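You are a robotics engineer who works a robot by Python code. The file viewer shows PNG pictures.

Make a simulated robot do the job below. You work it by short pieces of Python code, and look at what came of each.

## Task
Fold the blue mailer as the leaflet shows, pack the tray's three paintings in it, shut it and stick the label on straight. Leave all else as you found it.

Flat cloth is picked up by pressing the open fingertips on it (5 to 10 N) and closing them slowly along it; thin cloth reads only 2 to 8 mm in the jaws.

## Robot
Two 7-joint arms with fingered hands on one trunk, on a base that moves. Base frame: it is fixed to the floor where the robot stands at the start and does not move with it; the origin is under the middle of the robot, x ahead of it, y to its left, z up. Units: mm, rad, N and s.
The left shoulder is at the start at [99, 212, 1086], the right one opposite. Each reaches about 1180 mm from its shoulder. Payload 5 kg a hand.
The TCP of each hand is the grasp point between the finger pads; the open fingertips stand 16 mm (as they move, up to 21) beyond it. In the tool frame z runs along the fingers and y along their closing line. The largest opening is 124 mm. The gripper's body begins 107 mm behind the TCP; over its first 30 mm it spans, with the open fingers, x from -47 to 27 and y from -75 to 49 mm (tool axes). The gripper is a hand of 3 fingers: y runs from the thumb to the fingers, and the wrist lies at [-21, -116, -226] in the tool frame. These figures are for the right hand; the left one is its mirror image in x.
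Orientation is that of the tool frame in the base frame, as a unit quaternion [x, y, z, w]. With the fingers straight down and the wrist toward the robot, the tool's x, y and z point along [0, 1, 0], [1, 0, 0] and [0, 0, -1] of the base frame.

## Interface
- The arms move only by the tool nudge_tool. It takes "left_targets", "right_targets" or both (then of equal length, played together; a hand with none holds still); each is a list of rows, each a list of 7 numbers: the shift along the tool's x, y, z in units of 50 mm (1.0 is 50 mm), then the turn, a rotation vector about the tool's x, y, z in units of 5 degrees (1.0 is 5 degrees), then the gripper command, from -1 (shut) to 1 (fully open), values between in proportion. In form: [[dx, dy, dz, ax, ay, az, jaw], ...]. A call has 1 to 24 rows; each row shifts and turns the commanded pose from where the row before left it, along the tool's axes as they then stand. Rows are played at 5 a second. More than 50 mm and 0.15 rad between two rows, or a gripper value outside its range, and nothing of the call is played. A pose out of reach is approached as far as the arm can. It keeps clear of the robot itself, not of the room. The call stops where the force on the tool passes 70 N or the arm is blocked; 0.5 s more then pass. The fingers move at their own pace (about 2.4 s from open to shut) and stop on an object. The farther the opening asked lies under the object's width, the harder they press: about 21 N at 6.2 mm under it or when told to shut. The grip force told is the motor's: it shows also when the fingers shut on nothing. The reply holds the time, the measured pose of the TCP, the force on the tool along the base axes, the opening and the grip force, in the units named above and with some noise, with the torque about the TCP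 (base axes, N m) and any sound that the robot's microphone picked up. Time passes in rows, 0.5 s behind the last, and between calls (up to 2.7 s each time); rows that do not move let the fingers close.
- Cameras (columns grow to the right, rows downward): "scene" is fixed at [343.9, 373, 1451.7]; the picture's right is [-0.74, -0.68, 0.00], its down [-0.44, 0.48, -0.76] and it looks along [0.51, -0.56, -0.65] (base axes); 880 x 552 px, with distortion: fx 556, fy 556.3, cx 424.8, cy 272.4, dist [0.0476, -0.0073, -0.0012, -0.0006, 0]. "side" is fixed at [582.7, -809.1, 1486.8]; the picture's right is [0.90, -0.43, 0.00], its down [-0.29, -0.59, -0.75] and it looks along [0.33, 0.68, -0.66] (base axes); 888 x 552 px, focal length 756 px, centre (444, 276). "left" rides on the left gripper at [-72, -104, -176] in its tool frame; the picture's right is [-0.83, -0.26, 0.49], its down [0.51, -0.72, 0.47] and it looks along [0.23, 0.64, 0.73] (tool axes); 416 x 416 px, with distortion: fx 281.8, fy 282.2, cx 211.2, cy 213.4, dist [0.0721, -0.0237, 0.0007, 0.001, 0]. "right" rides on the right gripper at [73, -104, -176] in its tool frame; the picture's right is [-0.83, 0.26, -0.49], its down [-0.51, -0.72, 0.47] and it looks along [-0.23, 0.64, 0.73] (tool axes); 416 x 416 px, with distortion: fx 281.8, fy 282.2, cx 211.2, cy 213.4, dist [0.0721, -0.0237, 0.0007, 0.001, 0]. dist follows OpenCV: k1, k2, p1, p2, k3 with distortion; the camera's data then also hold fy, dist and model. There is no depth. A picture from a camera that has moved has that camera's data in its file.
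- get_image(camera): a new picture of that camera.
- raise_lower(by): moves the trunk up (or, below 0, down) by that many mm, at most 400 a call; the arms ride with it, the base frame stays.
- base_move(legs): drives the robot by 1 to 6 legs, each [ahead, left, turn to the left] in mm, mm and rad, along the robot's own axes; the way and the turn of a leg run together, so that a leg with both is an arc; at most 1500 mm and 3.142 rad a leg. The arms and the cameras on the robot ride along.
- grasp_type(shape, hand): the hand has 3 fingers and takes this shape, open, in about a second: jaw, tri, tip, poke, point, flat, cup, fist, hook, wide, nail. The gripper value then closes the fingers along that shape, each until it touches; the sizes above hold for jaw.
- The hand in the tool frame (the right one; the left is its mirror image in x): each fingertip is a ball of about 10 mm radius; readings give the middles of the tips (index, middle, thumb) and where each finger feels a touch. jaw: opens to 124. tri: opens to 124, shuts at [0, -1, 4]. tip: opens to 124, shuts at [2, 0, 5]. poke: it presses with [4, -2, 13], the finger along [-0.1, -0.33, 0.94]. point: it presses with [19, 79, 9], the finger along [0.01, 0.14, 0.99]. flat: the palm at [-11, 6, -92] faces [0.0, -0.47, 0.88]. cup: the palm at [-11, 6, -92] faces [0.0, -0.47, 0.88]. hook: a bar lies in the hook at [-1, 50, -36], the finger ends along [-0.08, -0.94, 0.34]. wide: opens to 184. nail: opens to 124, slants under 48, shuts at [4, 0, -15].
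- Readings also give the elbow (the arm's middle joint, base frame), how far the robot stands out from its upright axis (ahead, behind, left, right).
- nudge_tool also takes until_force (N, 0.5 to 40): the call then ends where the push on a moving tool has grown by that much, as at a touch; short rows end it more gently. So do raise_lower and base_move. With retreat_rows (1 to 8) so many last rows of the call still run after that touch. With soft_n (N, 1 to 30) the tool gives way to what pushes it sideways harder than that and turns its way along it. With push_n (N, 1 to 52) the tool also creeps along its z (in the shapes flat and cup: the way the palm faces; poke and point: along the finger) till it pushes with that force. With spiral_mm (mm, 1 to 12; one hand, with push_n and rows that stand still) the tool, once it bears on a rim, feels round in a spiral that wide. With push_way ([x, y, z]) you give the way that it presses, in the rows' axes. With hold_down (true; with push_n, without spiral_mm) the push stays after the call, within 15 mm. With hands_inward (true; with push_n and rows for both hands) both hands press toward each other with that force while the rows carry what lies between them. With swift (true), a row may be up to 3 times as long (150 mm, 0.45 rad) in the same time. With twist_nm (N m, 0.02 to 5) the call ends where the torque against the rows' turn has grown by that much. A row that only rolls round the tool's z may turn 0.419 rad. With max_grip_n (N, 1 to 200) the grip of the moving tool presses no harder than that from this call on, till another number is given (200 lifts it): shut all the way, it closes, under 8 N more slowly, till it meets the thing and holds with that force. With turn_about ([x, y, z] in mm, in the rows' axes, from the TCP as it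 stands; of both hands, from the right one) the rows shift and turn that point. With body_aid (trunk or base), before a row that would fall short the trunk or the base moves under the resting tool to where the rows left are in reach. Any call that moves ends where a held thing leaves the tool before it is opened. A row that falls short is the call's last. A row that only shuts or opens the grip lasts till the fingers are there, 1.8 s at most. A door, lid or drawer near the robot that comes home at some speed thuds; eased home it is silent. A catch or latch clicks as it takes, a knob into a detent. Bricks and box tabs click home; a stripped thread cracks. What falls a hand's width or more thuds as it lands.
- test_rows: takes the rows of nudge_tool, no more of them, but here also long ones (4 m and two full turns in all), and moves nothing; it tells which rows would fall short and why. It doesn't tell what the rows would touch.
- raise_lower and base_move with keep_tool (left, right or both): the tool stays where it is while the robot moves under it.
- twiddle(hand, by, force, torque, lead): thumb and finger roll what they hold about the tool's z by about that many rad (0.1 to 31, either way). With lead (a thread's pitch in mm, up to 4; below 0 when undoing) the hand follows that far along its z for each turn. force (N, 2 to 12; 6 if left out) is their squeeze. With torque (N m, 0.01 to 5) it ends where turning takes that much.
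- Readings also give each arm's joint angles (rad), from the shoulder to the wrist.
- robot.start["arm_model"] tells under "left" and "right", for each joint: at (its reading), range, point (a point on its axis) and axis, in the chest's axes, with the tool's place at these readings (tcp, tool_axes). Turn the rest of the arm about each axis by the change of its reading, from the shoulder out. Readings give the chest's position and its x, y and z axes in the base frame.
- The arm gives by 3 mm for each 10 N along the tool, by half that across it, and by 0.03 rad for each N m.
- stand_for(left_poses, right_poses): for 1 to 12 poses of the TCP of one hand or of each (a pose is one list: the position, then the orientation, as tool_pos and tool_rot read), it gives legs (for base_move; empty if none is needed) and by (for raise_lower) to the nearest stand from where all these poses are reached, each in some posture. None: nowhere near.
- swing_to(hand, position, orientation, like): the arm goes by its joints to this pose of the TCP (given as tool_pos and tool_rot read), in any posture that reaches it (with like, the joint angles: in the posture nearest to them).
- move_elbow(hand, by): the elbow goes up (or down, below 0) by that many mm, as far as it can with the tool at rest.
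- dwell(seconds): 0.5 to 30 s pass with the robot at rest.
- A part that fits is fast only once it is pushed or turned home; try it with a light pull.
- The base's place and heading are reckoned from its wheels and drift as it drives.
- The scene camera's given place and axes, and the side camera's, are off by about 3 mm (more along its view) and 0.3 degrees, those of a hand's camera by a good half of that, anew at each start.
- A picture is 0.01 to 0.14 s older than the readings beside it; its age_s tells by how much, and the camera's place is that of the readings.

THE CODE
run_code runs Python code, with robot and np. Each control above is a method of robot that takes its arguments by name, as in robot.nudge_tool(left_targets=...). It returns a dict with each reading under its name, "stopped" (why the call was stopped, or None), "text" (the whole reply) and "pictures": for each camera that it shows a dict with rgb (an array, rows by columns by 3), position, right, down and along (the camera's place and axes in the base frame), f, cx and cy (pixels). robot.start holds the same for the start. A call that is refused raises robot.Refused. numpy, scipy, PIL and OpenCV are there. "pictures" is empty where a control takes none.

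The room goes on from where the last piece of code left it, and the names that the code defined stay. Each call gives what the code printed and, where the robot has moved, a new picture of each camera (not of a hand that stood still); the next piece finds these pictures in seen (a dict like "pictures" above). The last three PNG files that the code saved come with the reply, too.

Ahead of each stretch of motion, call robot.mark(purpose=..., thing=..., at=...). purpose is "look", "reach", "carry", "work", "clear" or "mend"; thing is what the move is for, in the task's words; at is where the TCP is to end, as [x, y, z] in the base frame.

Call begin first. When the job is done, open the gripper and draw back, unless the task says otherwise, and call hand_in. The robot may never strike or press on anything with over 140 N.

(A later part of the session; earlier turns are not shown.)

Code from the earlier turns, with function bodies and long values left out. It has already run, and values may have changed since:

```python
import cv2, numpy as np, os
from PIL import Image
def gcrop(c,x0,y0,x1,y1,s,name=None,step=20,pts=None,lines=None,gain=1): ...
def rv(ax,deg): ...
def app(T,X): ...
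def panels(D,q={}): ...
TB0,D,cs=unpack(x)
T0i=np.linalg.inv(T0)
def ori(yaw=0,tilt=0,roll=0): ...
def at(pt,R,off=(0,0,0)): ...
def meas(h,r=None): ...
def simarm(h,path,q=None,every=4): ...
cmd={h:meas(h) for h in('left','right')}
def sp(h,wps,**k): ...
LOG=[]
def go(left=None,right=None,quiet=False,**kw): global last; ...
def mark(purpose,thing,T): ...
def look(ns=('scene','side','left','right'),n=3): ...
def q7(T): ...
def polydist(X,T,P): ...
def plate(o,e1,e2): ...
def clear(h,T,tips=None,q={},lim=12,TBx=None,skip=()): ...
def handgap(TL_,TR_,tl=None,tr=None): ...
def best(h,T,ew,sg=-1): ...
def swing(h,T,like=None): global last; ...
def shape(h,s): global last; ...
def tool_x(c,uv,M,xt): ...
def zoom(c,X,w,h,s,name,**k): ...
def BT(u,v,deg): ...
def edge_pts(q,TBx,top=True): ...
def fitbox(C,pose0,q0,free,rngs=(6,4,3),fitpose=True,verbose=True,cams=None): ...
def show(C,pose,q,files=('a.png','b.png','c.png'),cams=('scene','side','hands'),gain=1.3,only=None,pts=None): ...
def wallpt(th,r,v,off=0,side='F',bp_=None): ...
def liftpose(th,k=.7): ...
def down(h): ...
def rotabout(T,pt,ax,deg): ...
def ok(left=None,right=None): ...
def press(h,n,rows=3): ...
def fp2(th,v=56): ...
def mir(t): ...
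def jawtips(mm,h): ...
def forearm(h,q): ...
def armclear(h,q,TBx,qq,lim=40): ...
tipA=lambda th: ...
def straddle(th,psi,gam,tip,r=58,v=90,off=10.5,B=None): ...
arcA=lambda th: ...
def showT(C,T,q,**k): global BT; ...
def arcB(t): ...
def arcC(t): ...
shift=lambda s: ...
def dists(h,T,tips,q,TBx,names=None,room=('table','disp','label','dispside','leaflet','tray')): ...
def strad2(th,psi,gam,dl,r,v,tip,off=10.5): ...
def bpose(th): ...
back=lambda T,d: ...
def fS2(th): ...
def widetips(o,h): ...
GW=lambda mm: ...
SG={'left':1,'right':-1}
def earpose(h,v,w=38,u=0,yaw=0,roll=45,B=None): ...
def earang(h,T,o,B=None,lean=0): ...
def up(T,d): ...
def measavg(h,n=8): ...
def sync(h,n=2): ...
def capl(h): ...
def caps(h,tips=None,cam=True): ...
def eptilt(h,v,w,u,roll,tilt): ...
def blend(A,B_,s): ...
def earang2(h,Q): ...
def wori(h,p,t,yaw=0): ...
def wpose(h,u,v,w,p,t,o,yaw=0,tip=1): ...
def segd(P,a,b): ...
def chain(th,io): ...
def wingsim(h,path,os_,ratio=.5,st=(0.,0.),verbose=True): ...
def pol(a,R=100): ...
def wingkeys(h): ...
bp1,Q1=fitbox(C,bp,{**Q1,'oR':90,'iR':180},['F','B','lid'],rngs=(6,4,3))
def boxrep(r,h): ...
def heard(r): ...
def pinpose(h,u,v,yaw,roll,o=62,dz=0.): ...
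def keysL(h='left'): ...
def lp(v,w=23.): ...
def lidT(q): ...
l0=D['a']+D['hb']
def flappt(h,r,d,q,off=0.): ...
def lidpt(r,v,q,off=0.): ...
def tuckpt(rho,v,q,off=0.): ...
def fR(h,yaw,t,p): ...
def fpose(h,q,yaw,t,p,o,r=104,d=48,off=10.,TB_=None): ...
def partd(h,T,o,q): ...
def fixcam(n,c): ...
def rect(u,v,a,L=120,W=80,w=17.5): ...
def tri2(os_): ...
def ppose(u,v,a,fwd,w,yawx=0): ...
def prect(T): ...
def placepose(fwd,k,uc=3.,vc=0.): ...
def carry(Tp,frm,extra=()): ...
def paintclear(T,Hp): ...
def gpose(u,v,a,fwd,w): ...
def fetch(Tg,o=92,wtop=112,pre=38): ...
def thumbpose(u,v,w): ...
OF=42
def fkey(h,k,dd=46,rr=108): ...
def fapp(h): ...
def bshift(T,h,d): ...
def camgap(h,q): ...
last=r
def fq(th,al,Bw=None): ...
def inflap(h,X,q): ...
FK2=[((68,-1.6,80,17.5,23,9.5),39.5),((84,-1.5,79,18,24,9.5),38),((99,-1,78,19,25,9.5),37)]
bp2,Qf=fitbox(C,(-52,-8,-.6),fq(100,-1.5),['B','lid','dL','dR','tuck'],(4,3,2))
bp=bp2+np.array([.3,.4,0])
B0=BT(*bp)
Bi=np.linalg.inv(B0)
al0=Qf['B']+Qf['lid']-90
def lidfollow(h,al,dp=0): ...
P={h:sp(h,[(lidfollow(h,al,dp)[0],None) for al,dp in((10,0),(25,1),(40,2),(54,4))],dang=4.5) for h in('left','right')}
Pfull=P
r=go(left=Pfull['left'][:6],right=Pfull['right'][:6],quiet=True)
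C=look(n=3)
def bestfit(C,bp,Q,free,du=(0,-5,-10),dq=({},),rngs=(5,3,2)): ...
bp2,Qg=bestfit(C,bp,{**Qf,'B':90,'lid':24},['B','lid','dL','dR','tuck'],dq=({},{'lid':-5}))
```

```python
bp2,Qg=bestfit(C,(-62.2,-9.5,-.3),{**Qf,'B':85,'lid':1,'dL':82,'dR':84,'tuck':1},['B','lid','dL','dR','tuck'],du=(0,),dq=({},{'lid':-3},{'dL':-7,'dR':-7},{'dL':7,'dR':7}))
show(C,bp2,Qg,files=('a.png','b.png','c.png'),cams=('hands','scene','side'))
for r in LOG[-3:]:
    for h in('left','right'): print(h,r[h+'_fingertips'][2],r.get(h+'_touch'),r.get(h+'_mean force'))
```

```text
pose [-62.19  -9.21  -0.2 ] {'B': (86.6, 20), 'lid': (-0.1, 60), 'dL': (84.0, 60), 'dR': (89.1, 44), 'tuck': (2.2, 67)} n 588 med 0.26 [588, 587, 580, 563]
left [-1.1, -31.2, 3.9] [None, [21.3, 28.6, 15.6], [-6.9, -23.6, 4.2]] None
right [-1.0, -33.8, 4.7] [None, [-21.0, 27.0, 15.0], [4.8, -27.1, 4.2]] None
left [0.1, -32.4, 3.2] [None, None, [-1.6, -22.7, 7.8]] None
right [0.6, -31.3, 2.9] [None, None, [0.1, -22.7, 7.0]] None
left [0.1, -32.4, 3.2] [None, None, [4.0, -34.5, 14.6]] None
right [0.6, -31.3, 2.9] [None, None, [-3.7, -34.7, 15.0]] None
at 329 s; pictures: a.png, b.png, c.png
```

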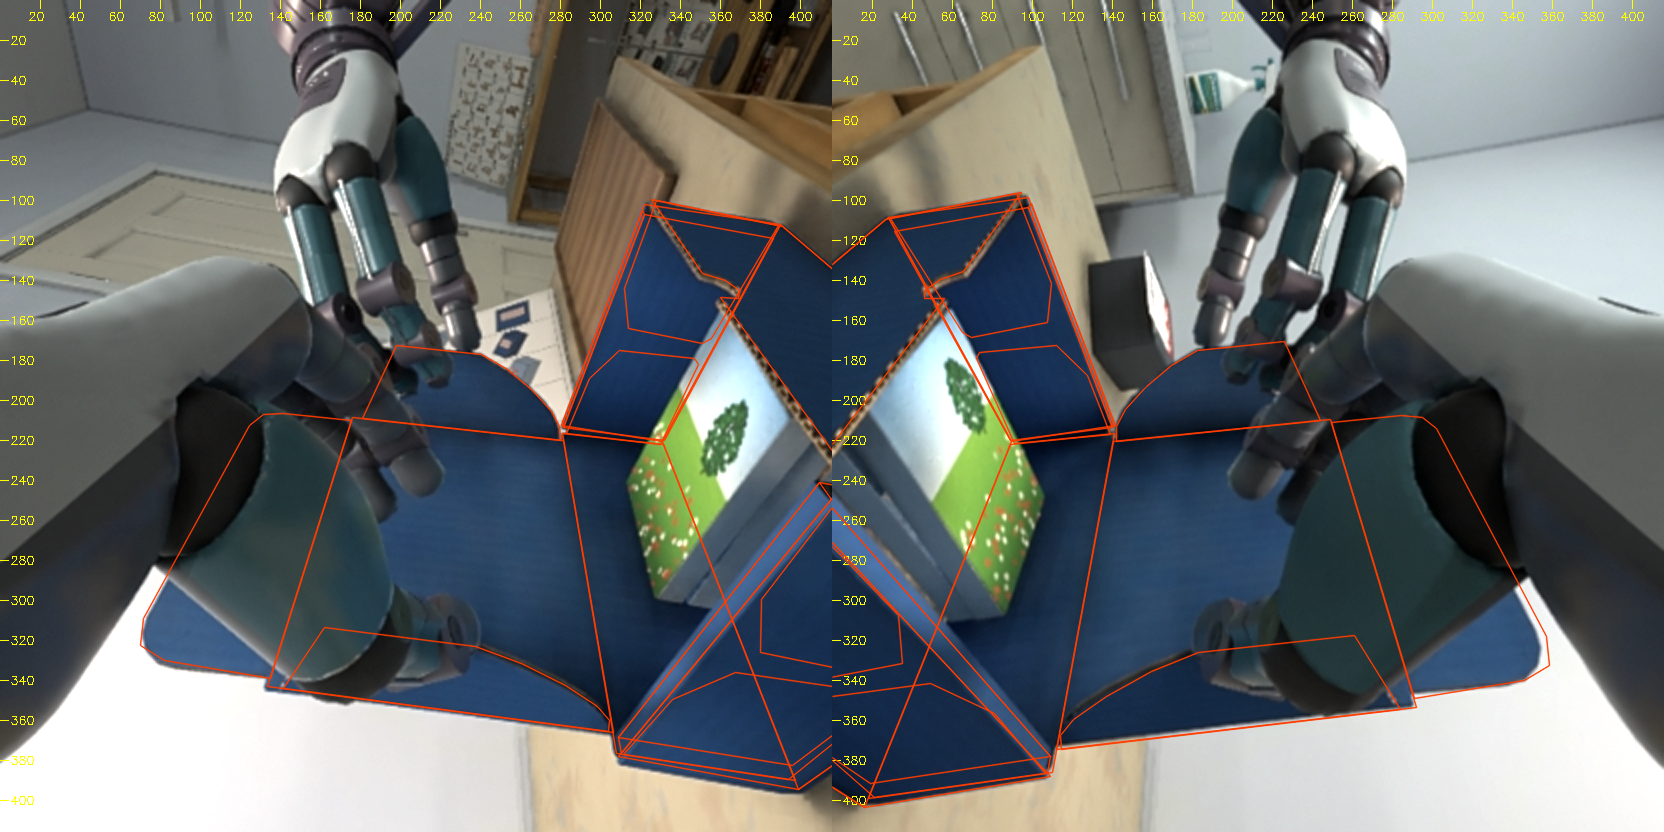

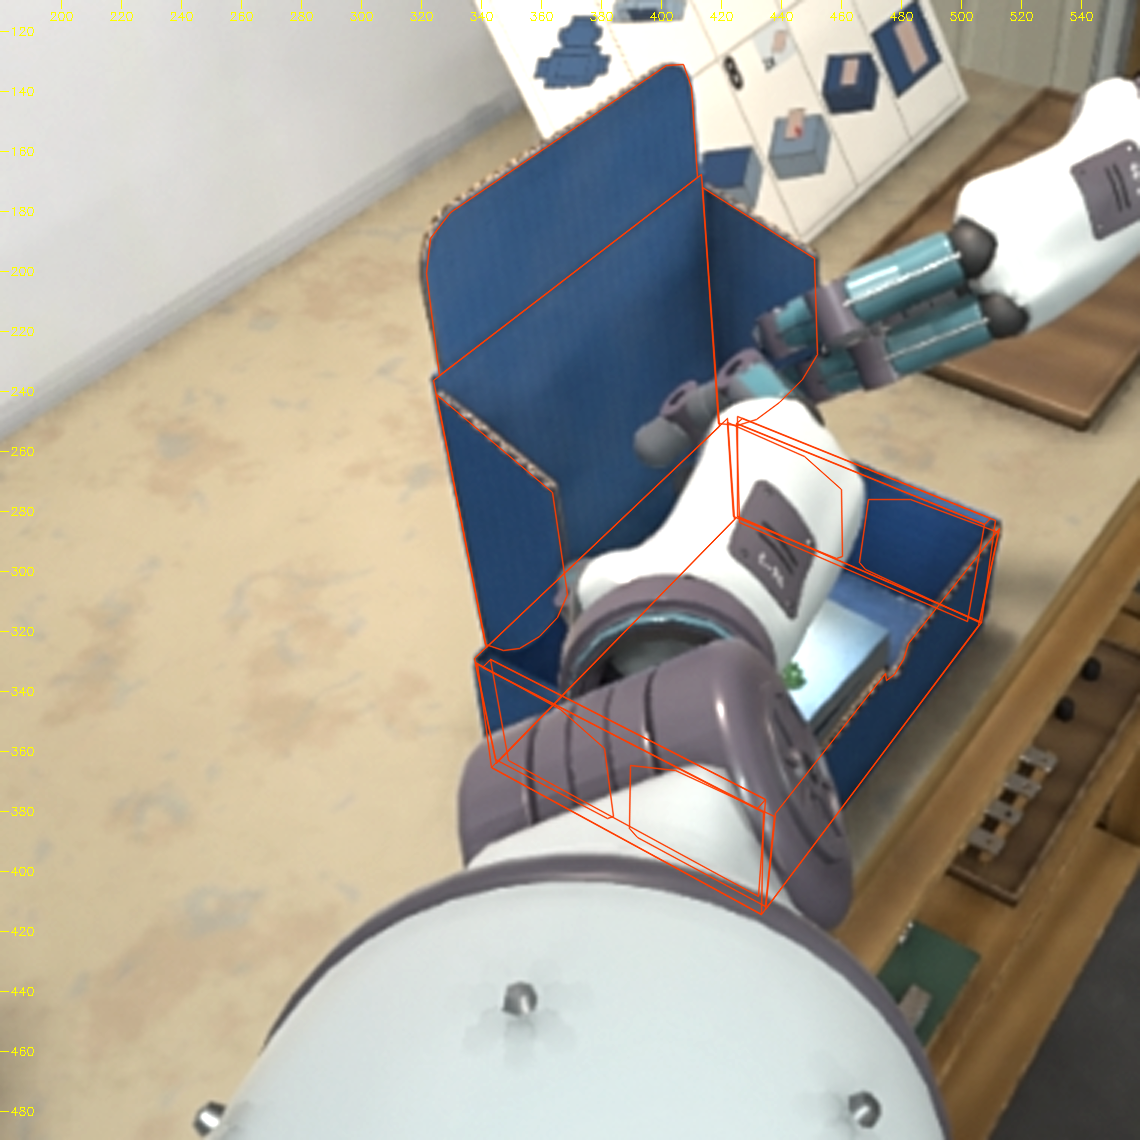

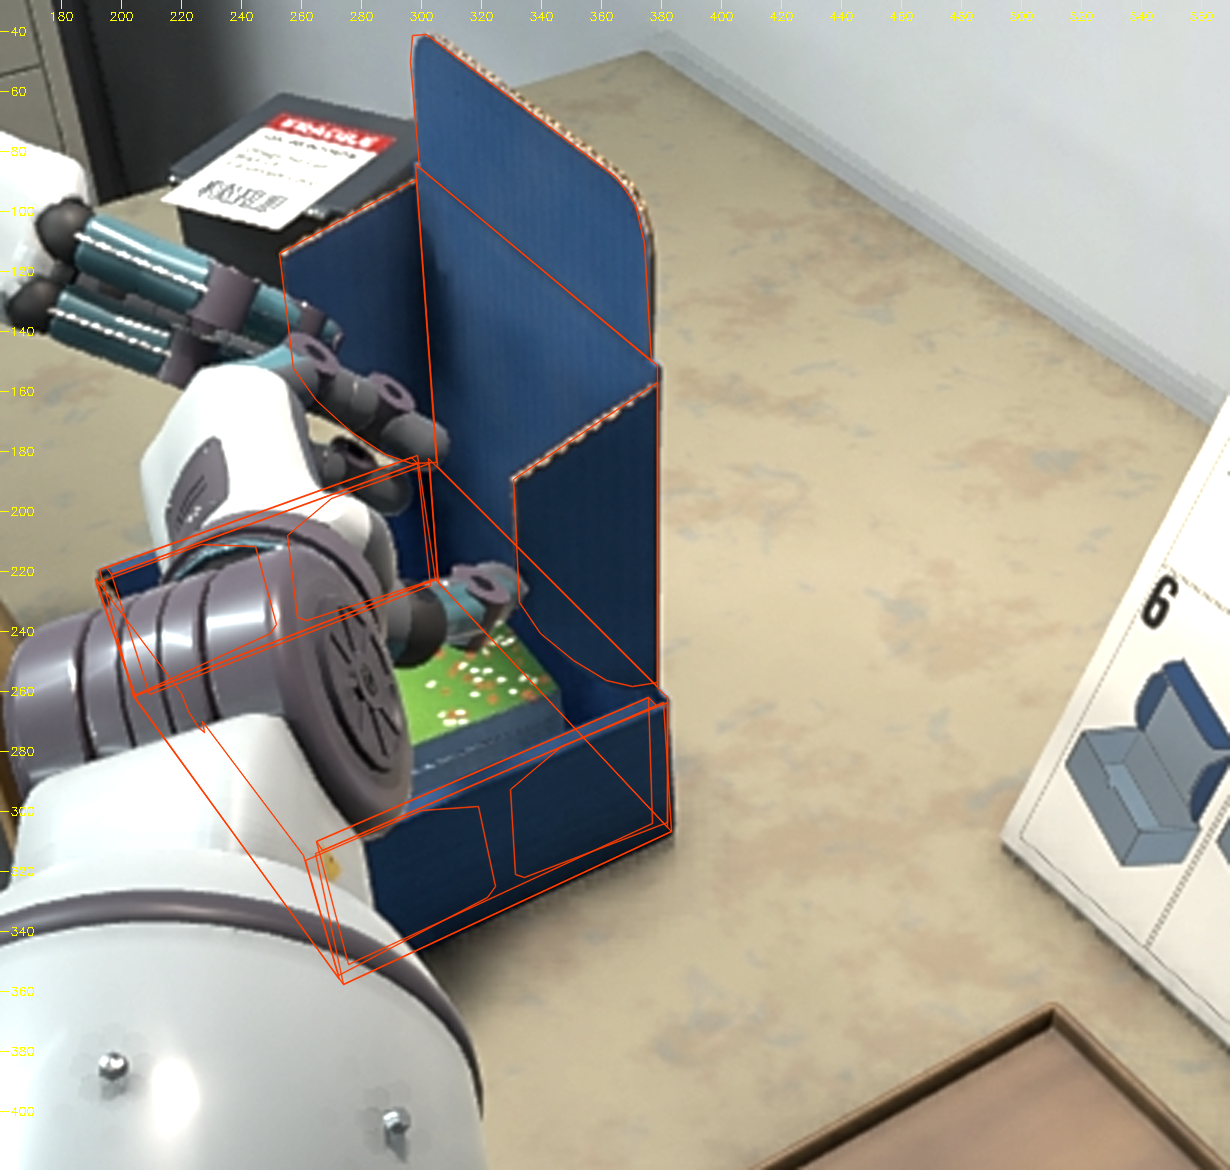

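```python
bp=bp2+np.array([.3,.4,0]);B0=BT(*bp);Bi=np.linalg.inv(B0);Qc={**Qg,'tuck':1.5}
from scipy.optimize import brentq
def supp(k,a):
    return max(9.3,12*a[2]-3.3*a[1]+6*abs(a[0])) if k==2 else max(8.8,11*a[2]-2*a[1]+5.5*abs(a[0]))
def nout(name,q): return -(panels(D,q)[name][0][:3,2])
def cR(p,roll): return rv((0,1,0),-p)@ori(0,0,roll)
def tpose(q,p,o,roll=30,rho=48,v=8,gap=0.):
    R=cR(p,roll);n=nout('tuck',q);s=supp(2,R.T@(-n))
    return B0@at(tuckpt(rho,v,q,1+s+gap),R,widetips(o,'right')[2])
def fgap(T,o,q):
    Tb=Bi@T;n=nout('lid',q);out=[]
    for k in(0,1):
        p=app(np.linalg.inv(lidT(q))@Tb,widetips(o,'right')[k]);out.append((round(-p[2]-1-supp(k,Tb[:3,:3].T@(-n)),1),round(p[0]-l0)))
    return out
def cq(al,ph,Bw=87.,dl=88): return {**Qc,'B':Bw,'lid':al+90-Bw,'tuck':ph,'dL':dl,'dR':dl}
def cpose(q,o,gap=0.,**k):
    al=q['B']+q['lid']-90
    p=brentq(lambda p:min(g for g,_ in fgap(tpose(q,p,o,**k),o,q))-gap,al-75,al-5,xtol=.05);return tpose(q,p,o,**k),p
for o in(46,54,62,84):
    T,p=cpose(cq(-2,99),o);print(o,round(p,1),fgap(T,o,cq(-2,99)),app(T,(-21,-116,-226)).round(),clear('right',T,widetips(o,'right'),cq(-2,99),TBx=B0,lim=15))
OC=54
TK=[(0,-8,8),(20,-10,0),(45,-14,0),(70,-18,0),(86,-21,0),(99,-25,0)]
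for ph,p,g in TK:
    q=cq(-2.5,ph);T=tpose(q,p,OC,rho=50,gap=g);print(ph,fgap(T,OC,q),clear('right',T,widetips(OC,'right'),q,TBx=B0,lim=12),[ (a[1].round(2).tolist(),a[2].round().tolist()) for a in [best('right',T,300)]])
```

```text
46 -21.5 [(np.float64(4.3), 134), (np.float64(0.0), 122)] [ -34. -134.  432.] {'lid': ('m3', -1.7), 'tuck': ('t3', -1.8)}
54 -32.5 [(np.float64(6.6), 118), (np.float64(-0.0), 107)] [   9. -134.  427.] {'lid': ('m3', -1.7), 'tuck': ('t3', -2.7)}
62 -39.6 [(np.float64(7.8), 105), (np.float64(-0.0), 95)] [  36. -134.  418.] {'lid': ('m3', -1.5), 'tuck': ('t3', -2.7)}
84 -51.2 [(np.float64(9.8), 76), (np.float64(-0.0), 67)] [  81. -134.  393.] {'lid': ('m3', 0.1), 'tuck': ('t3', -2.7)}
0 [(np.float64(82.5), 196), (np.float64(81.2), 183)] {'tuck': ('t2', 4.1)} [([1.82, 0.53, -1.02, 1.62, 1.14, -1.33, 1.18], [-260.0, -454.0, 294.0])]
20 [(np.float64(56.6), 194), (np.float64(54.9), 181)] {'tuck': ('t3', -2.7)} [([1.82, 0.55, -1.01, 1.68, 1.16, -1.36, 1.23], [-265.0, -462.0, 294.0])]
45 [(np.float64(37.9), 184), (np.float64(35.3), 171)] {'tuck': ('t3', 1.0)} [([1.85, 0.57, -1.07, 1.7, 1.24, -1.37, 1.27], [-267.0, -471.0, 306.0])]
70 [(np.float64(20.4), 164), (np.float64(16.9), 152)] {'tuck': ('t3', 1.6)} [([1.83, 0.58, -1.07, 1.71, 1.28, -1.4, 1.29], [-270.0, -473.0, 299.0])]
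86 [(np.float64(12.4), 146), (np.float64(8.3), 134)] {'lid': ('m3', 6.6), 'tuck': ('t3', 0.1)} [([1.81, 0.58, -1.07, 1.7, 1.31, -1.41, 1.29], [-272.0, -473.0, 291.0])]
99 [(np.float64(8.7), 127), (np.float64(3.8), 115)] {'lid': ('m3', 2.1), 'tuck': ('t3', -2.3)} [([1.8, 0.56, -1.08, 1.67, 1.35, -1.43, 1.29], [-271.0, -468.0, 285.0])]
at 329 s; pictures: none, as the robot has not moved
```

```python
C=look()
gcrop(C['scene'],180,60,600,490,3,'a.png',gain=1.3)
gcrop(C['side'],140,0,600,420,3,'b.png',gain=1.3)
Image.fromarray(np.hstack([gcrop(C[h],0,0,416,416,2,None,gain=1.3) for h in('left','right')])).save('c.png')
for h in('left','right'): boxrep(last,h); print(last[h+'_joint angles'],app(T0i,last[h+'_elbow']).round())
```

```text
328.8 left None open 44.1 0.1 F [ 0.   0.2 -0.2] Tq [0.   0.02 0.  ] tcp [  6.   75.6 167.3]
   tips [[1.0, 43.6, 169.1], [14.7, 48.6, 187.5], [12.4, 104.5, 153.7]] touch [None, None, [23.8, 103.5, 149.4]]
[2.293, 1.091, -2.107, 2.152, 1.929, 0.124, -1.319] [-434.  593.  424.]
328.8 right None open 42.2 0.0 F [-0.8 -1.5  1. ] Tq [-0.03 -0.   -0.05] tcp [  4.9 -71.5 168. ]
   tips [[-0.5, -40.3, 168.6], [14.9, -44.8, 187.7], [10.2, -99.6, 154.8]] touch [None, None, [22.5, -99.9, 149.9]]
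[1.491, 1.031, -1.157, 2.18, 0.958, -0.337, -0.552] [-440. -633.  247.]
at 329 s; pictures: a.png, b.png, c.png
```

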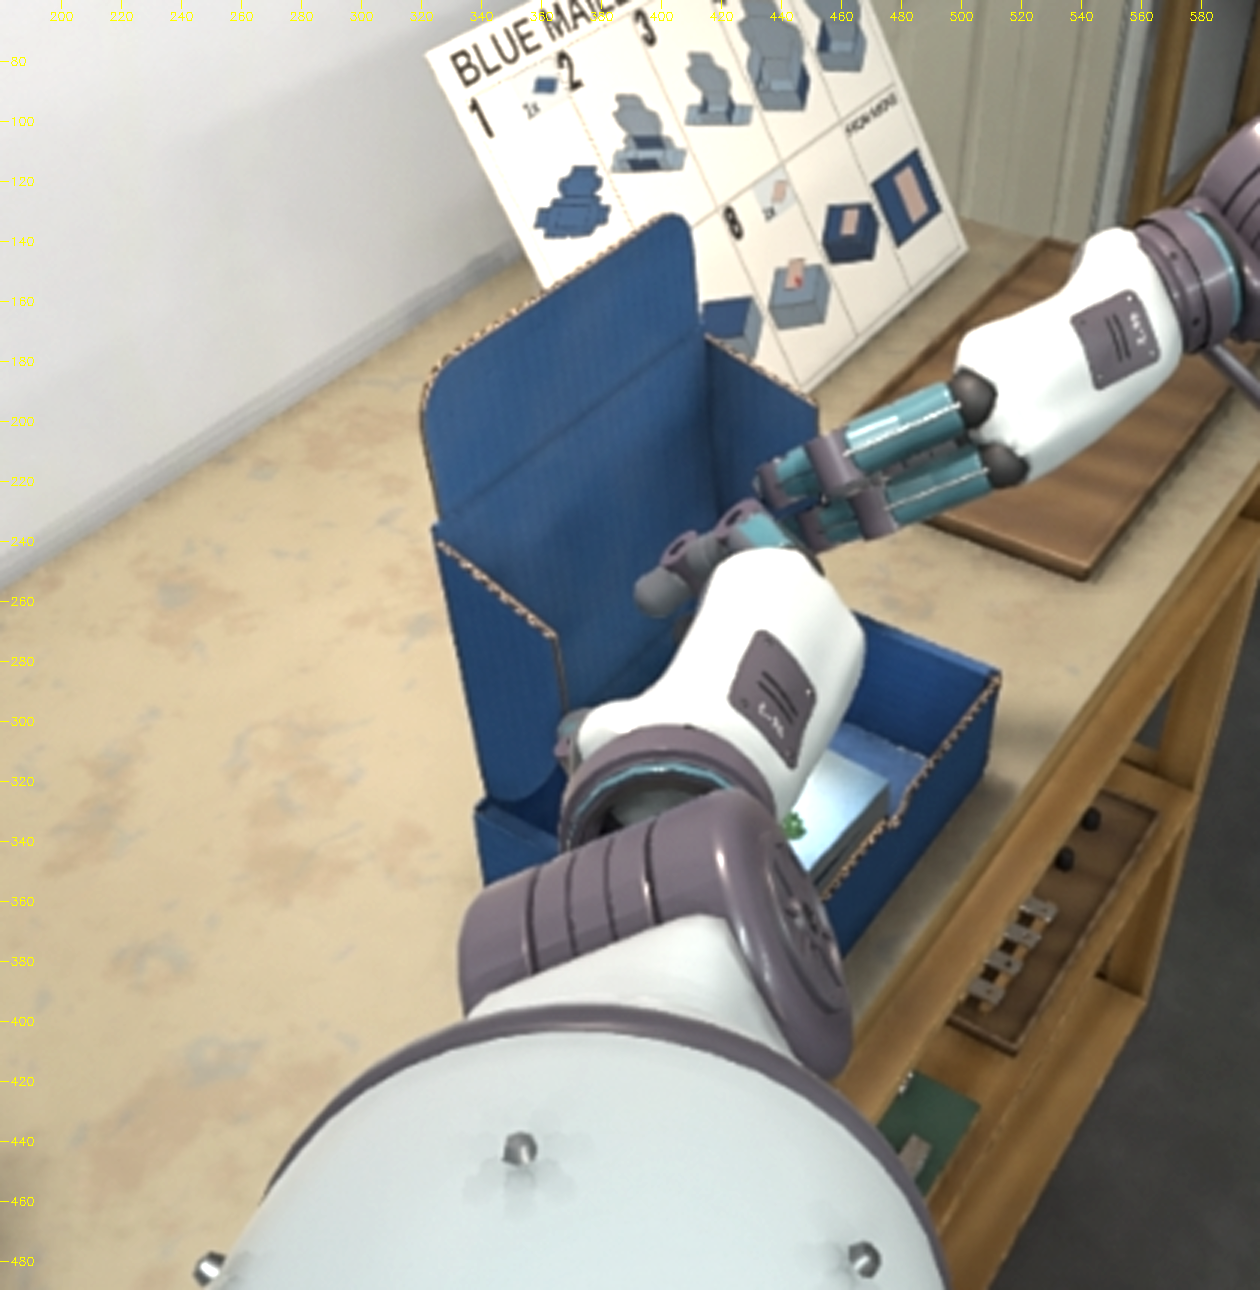

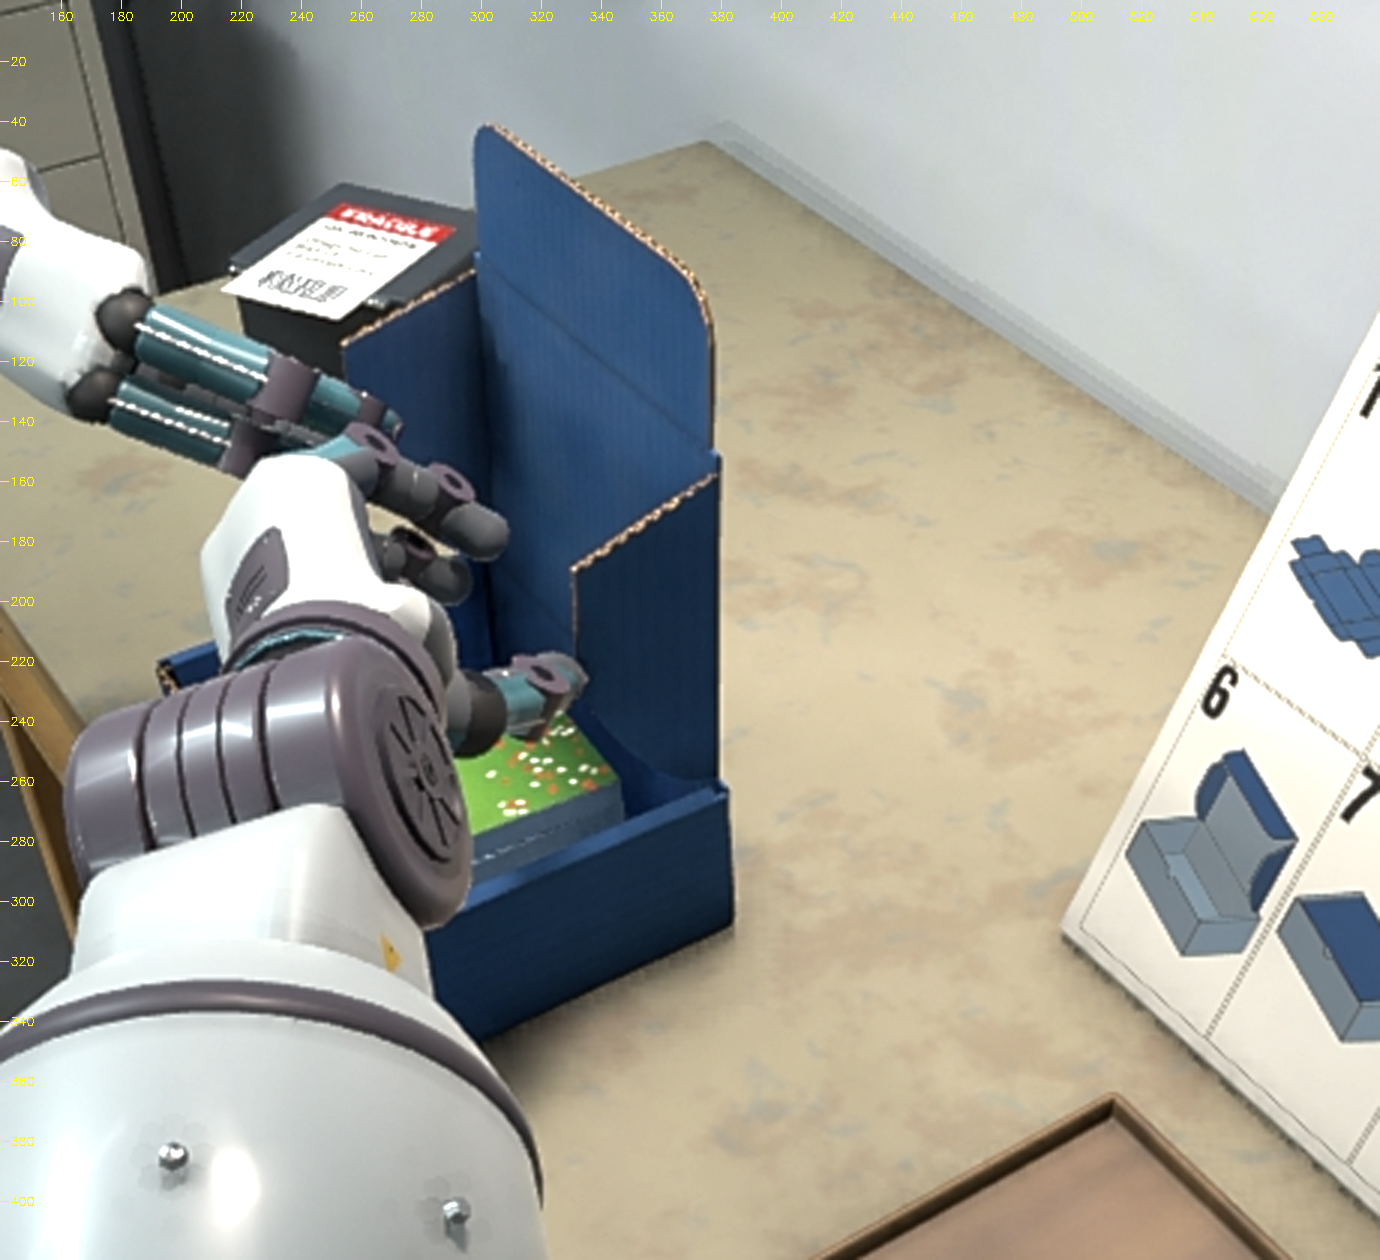

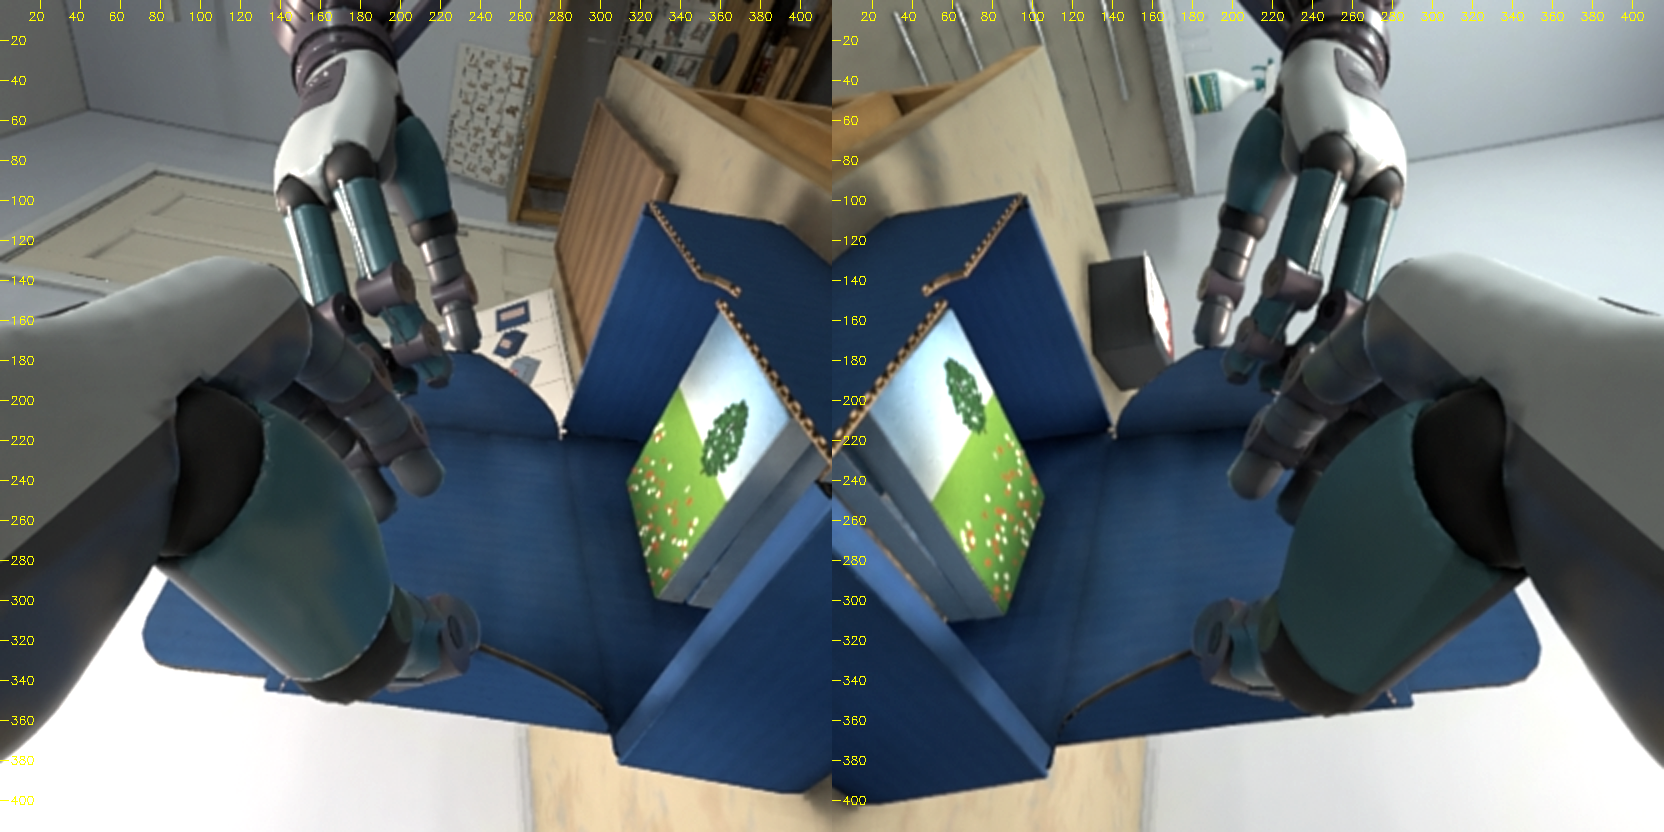

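```python
def lsupp(r,v,q,o=88,t=5,p=86,gap=0.):
    R=fR('left',90,t,p);n=nout('lid',q);s=supp(1,R.T@n)
    return B0@at(lidpt(r,v,q,-(1+s+gap)),R,widetips(o,'left')[1])
q0=cq(-3.4,1.5,86.6,78)
for o,v,t,p in[(78,25,5,88),(90,14,5,86),(90,14,0,86),(96,12,10,86)]:
    for r,ph in((137,1.5),(137,60),(128,80),(114,99)):
        q=cq(-2.5,ph,86.6,78);T=lsupp(r,v,q,o,t,p)
        print(o,v,t,p,r,ph,{k:round(x,1) for k,x in partd('left',T,o,q).items()},[app(Bi@T,x).round().tolist() for x in widetips(o,'left')])
print(app(Bi,tpose(cq(-2.5,0),-8,54,30,50,8,8)[:3,3]))
```

```text
78 25 5 88 137 1.5 {'f_lid': 0.7, 'mtip': 0.7, 'f_flap': 61.6, 'f_tuck': 6.2, 't_flap': 5.0, 't_lid': 13.3, 'body': 51.1, 'walls': 87.8} [[73.0, 25.0, 183.0], [75.0, 25.0, 208.0], [81.0, 123.0, 192.0]]
78 25 5 88 137 60 {'f_lid': 0.7, 'mtip': 0.7, 'f_flap': 61.6, 'f_tuck': 5.7, 't_flap': 5.0, 't_lid': 13.3, 'body': 48.3, 'walls': 87.8} [[73.0, 25.0, 183.0], [75.0, 25.0, 208.0], [81.0, 123.0, 192.0]]
78 25 5 88 128 80 {'f_lid': 0.7, 'mtip': 0.7, 'f_flap': 61.6, 'f_tuck': 12.2, 't_flap': 5.0, 't_lid': 13.3, 'body': 34.7, 'walls': 84.1} [[73.0, 25.0, 174.0], [74.0, 25.0, 199.0], [80.0, 123.0, 183.0]]
78 25 5 88 114 99 {'f_lid': 0.7, 'mtip': 0.7, 'f_flap': 61.6, 'f_tuck': 13.2, 't_flap': 5.0, 't_lid': 13.3, 'body': 30.6, 'walls': 71.5} [[72.0, 25.0, 160.0], [74.0, 25.0, 185.0], [80.0, 123.0, 169.0]]
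90 14 5 86 137 1.5 {'f_lid': 0.8, 'mtip': 0.8, 'f_flap': 72.5, 'f_tuck': 6.3, 't_flap': 2.7, 't_lid': 14.2, 'body': 53.9, 'walls': 87.4} [[72.0, 14.0, 183.0], [75.0, 14.0, 208.0], [81.0, 124.0, 192.0]]
90 14 5 86 137 60 {'f_lid': 0.8, 'mtip': 0.8, 'f_flap': 72.5, 'f_tuck': 5.8, 't_flap': 2.7, 't_lid': 14.2, 'body': 45.8, 'walls': 87.4} [[72.0, 14.0, 183.0], [75.0, 14.0, 208.0], [81.0, 124.0, 192.0]]
90 14 5 86 128 80 {'f_lid': 0.8, 'mtip': 0.8, 'f_flap': 72.5, 'f_tuck': 12.2, 't_flap': 2.7, 't_lid': 14.2, 'body': 32.3, 'walls': 83.1} [[72.0, 14.0, 174.0], [74.0, 14.0, 199.0], [81.0, 124.0, 183.0]]
90 14 5 86 114 99 {'f_lid': 0.8, 'mtip': 0.8, 'f_flap': 72.5, 'f_tuck': 11.4, 't_flap': 2.7, 't_lid': 14.2, 'body': 28.6, 'walls': 76.0} [[71.0, 14.0, 160.0], [74.0, 14.0, 185.0], [80.0, 124.0, 169.0]]
90 14 0 86 137 1.5 {'f_lid': 0.6, 'mtip': 0.6, 'f_flap': 72.4, 'f_tuck': 6.2, 't_flap': -2.3, 't_lid': 17.6, 'body': 63.1, 'walls': 81.2} [[73.0, 14.0, 183.0], [75.0, 14.0, 208.0], [72.0, 124.0, 192.0]]
90 14 0 86 137 60 {'f_lid': 0.6, 'mtip': 0.6, 'f_flap': 72.4, 'f_tuck': 5.7, 't_flap': -2.3, 't_lid': 17.6, 'body': 47.5, 'walls': 81.2} [[73.0, 14.0, 183.0], [75.0, 14.0, 208.0], [72.0, 124.0, 192.0]]
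90 14 0 86 128 80 {'f_lid': 0.6, 'mtip': 0.6, 'f_flap': 72.4, 'f_tuck': 12.1, 't_flap': -2.3, 't_lid': 17.6, 'body': 34.2, 'walls': 76.6} [[72.0, 14.0, 174.0], [74.0, 14.0, 199.0], [71.0, 124.0, 183.0]]
90 14 0 86 114 99 {'f_lid': 0.6, 'mtip': 0.6, 'f_flap': 72.4, 'f_tuck': 11.3, 't_flap': -2.3, 't_lid': 17.6, 'body': 30.6, 'walls': 70.8} [[72.0, 14.0, 160.0], [74.0, 14.0, 185.0], [71.0, 124.0, 169.0]]
96 12 10 86 137 1.5 {'f_lid': 0.8, 'mtip': 0.8, 'f_flap': 64.3, 'f_tuck': 6.3, 't_flap': 3.9, 't_lid': 16.8, 'body': 43.7, 'walls': 96.7} [[72.0, 12.0, 183.0], [75.0, 12.0, 208.0], [92.0, 127.0, 191.0]]
96 12 10 86 137 60 {'f_lid': 0.8, 'mtip': 0.8, 'f_flap': 64.3, 'f_tuck': 5.8, 't_flap': 3.9, 't_lid': 16.8, 'body': 43.0, 'walls': 96.7} [[72.0, 12.0, 183.0], [75.0, 12.0, 208.0], [92.0, 127.0, 191.0]]
96 12 10 86 128 80 {'f_lid': 0.8, 'mtip': 0.8, 'f_flap': 64.3, 'f_tuck': 12.2, 't_flap': 3.9, 't_lid': 16.8, 'body': 29.4, 'walls': 89.0} [[72.0, 12.0, 174.0], [74.0, 12.0, 199.0], [91.0, 127.0, 182.0]]
96 12 10 86 114 99 {'f_lid': 0.8, 'mtip': 0.8, 'f_flap': 64.3, 'f_tuck': 11.4, 't_flap': 3.9, 't_lid': 16.8, 'body': 25.4, 'walls': 75.0} [[71.0, 12.0, 160.0], [74.0, 12.0, 185.0], [91.0, 127.0, 168.0]]
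[144.41046959   6.5        267.00138171]
at 329 s; pictures: none, as the robot has not moved
```

```python
PL=sp('left',[(bshift(cmd['left'],'left',(-18,2,8)),GW(50))],n=4)
PR=sp('right',[(bshift(cmd['right'],'right',(-18,2,10)),GW(50))],n=4)
mark('clear','side flaps of the lid',PR[-1][0])
r=go(left=PL,right=PR)
C=look()
p_,q_=bestfit(C,bp,Qc,['B','lid','dL','dR','tuck'],du=(0,),dq=({},{'dL':-6,'dR':-8},{'dL':-12,'dR':-15}))
show(C,p_,q_)
```

```text
t 330.2 stopped: None ["left joints allow a turn about the tool's z of: [4.014, -1.92]", "right joints allow a turn about the tool's z of: [3.491, -4.189]"]
  left tcp [-73.2  69.3 175.6] off [1.4 0.6 0.1] 0.5deg F [-0.1  0.   0.2] open 49.5 0.1 elbow [-444.  598.  439.] q [2.372, 1.107, -2.187, 2.201, 1.997, 0.148, -1.374]
     tips [[-78.6, 34.0, 179.7], [-63.2, 38.4, 197.9], [-66.2, 101.2, 159.5]] {"left joints allow a turn about the tool's z of": [4.014, -1.92]}
  right tcp [-73.9 -82.9 178.8] off [ 2.3 -1.8  0.7] 0.4deg F [-0.  -0.1  0. ] open 48.5 0.0 elbow [-453. -638.  252.] q [1.471, 1.056, -1.126, 2.231, 0.932, -0.36, -0.513]
     tips [[-79.1, -47.2, 181.3], [-64.6, -52.3, 199.0], [-67.5, -113.9, 164.5]] {"right joints allow a turn about the tool's z of": [3.491, -4.189]}
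pose [-60.54  -9.6   -0.35] {'B': (88.1, 33), 'lid': (-1.8, 58), 'dL': (70.2, 41), 'dR': (71.3, 40), 'tuck': (2.4, 66)} n 483 med 0.23 [483, 482, 472]
at 330 s; pictures: scene, right, left, side, a.png, b.png, c.png
```

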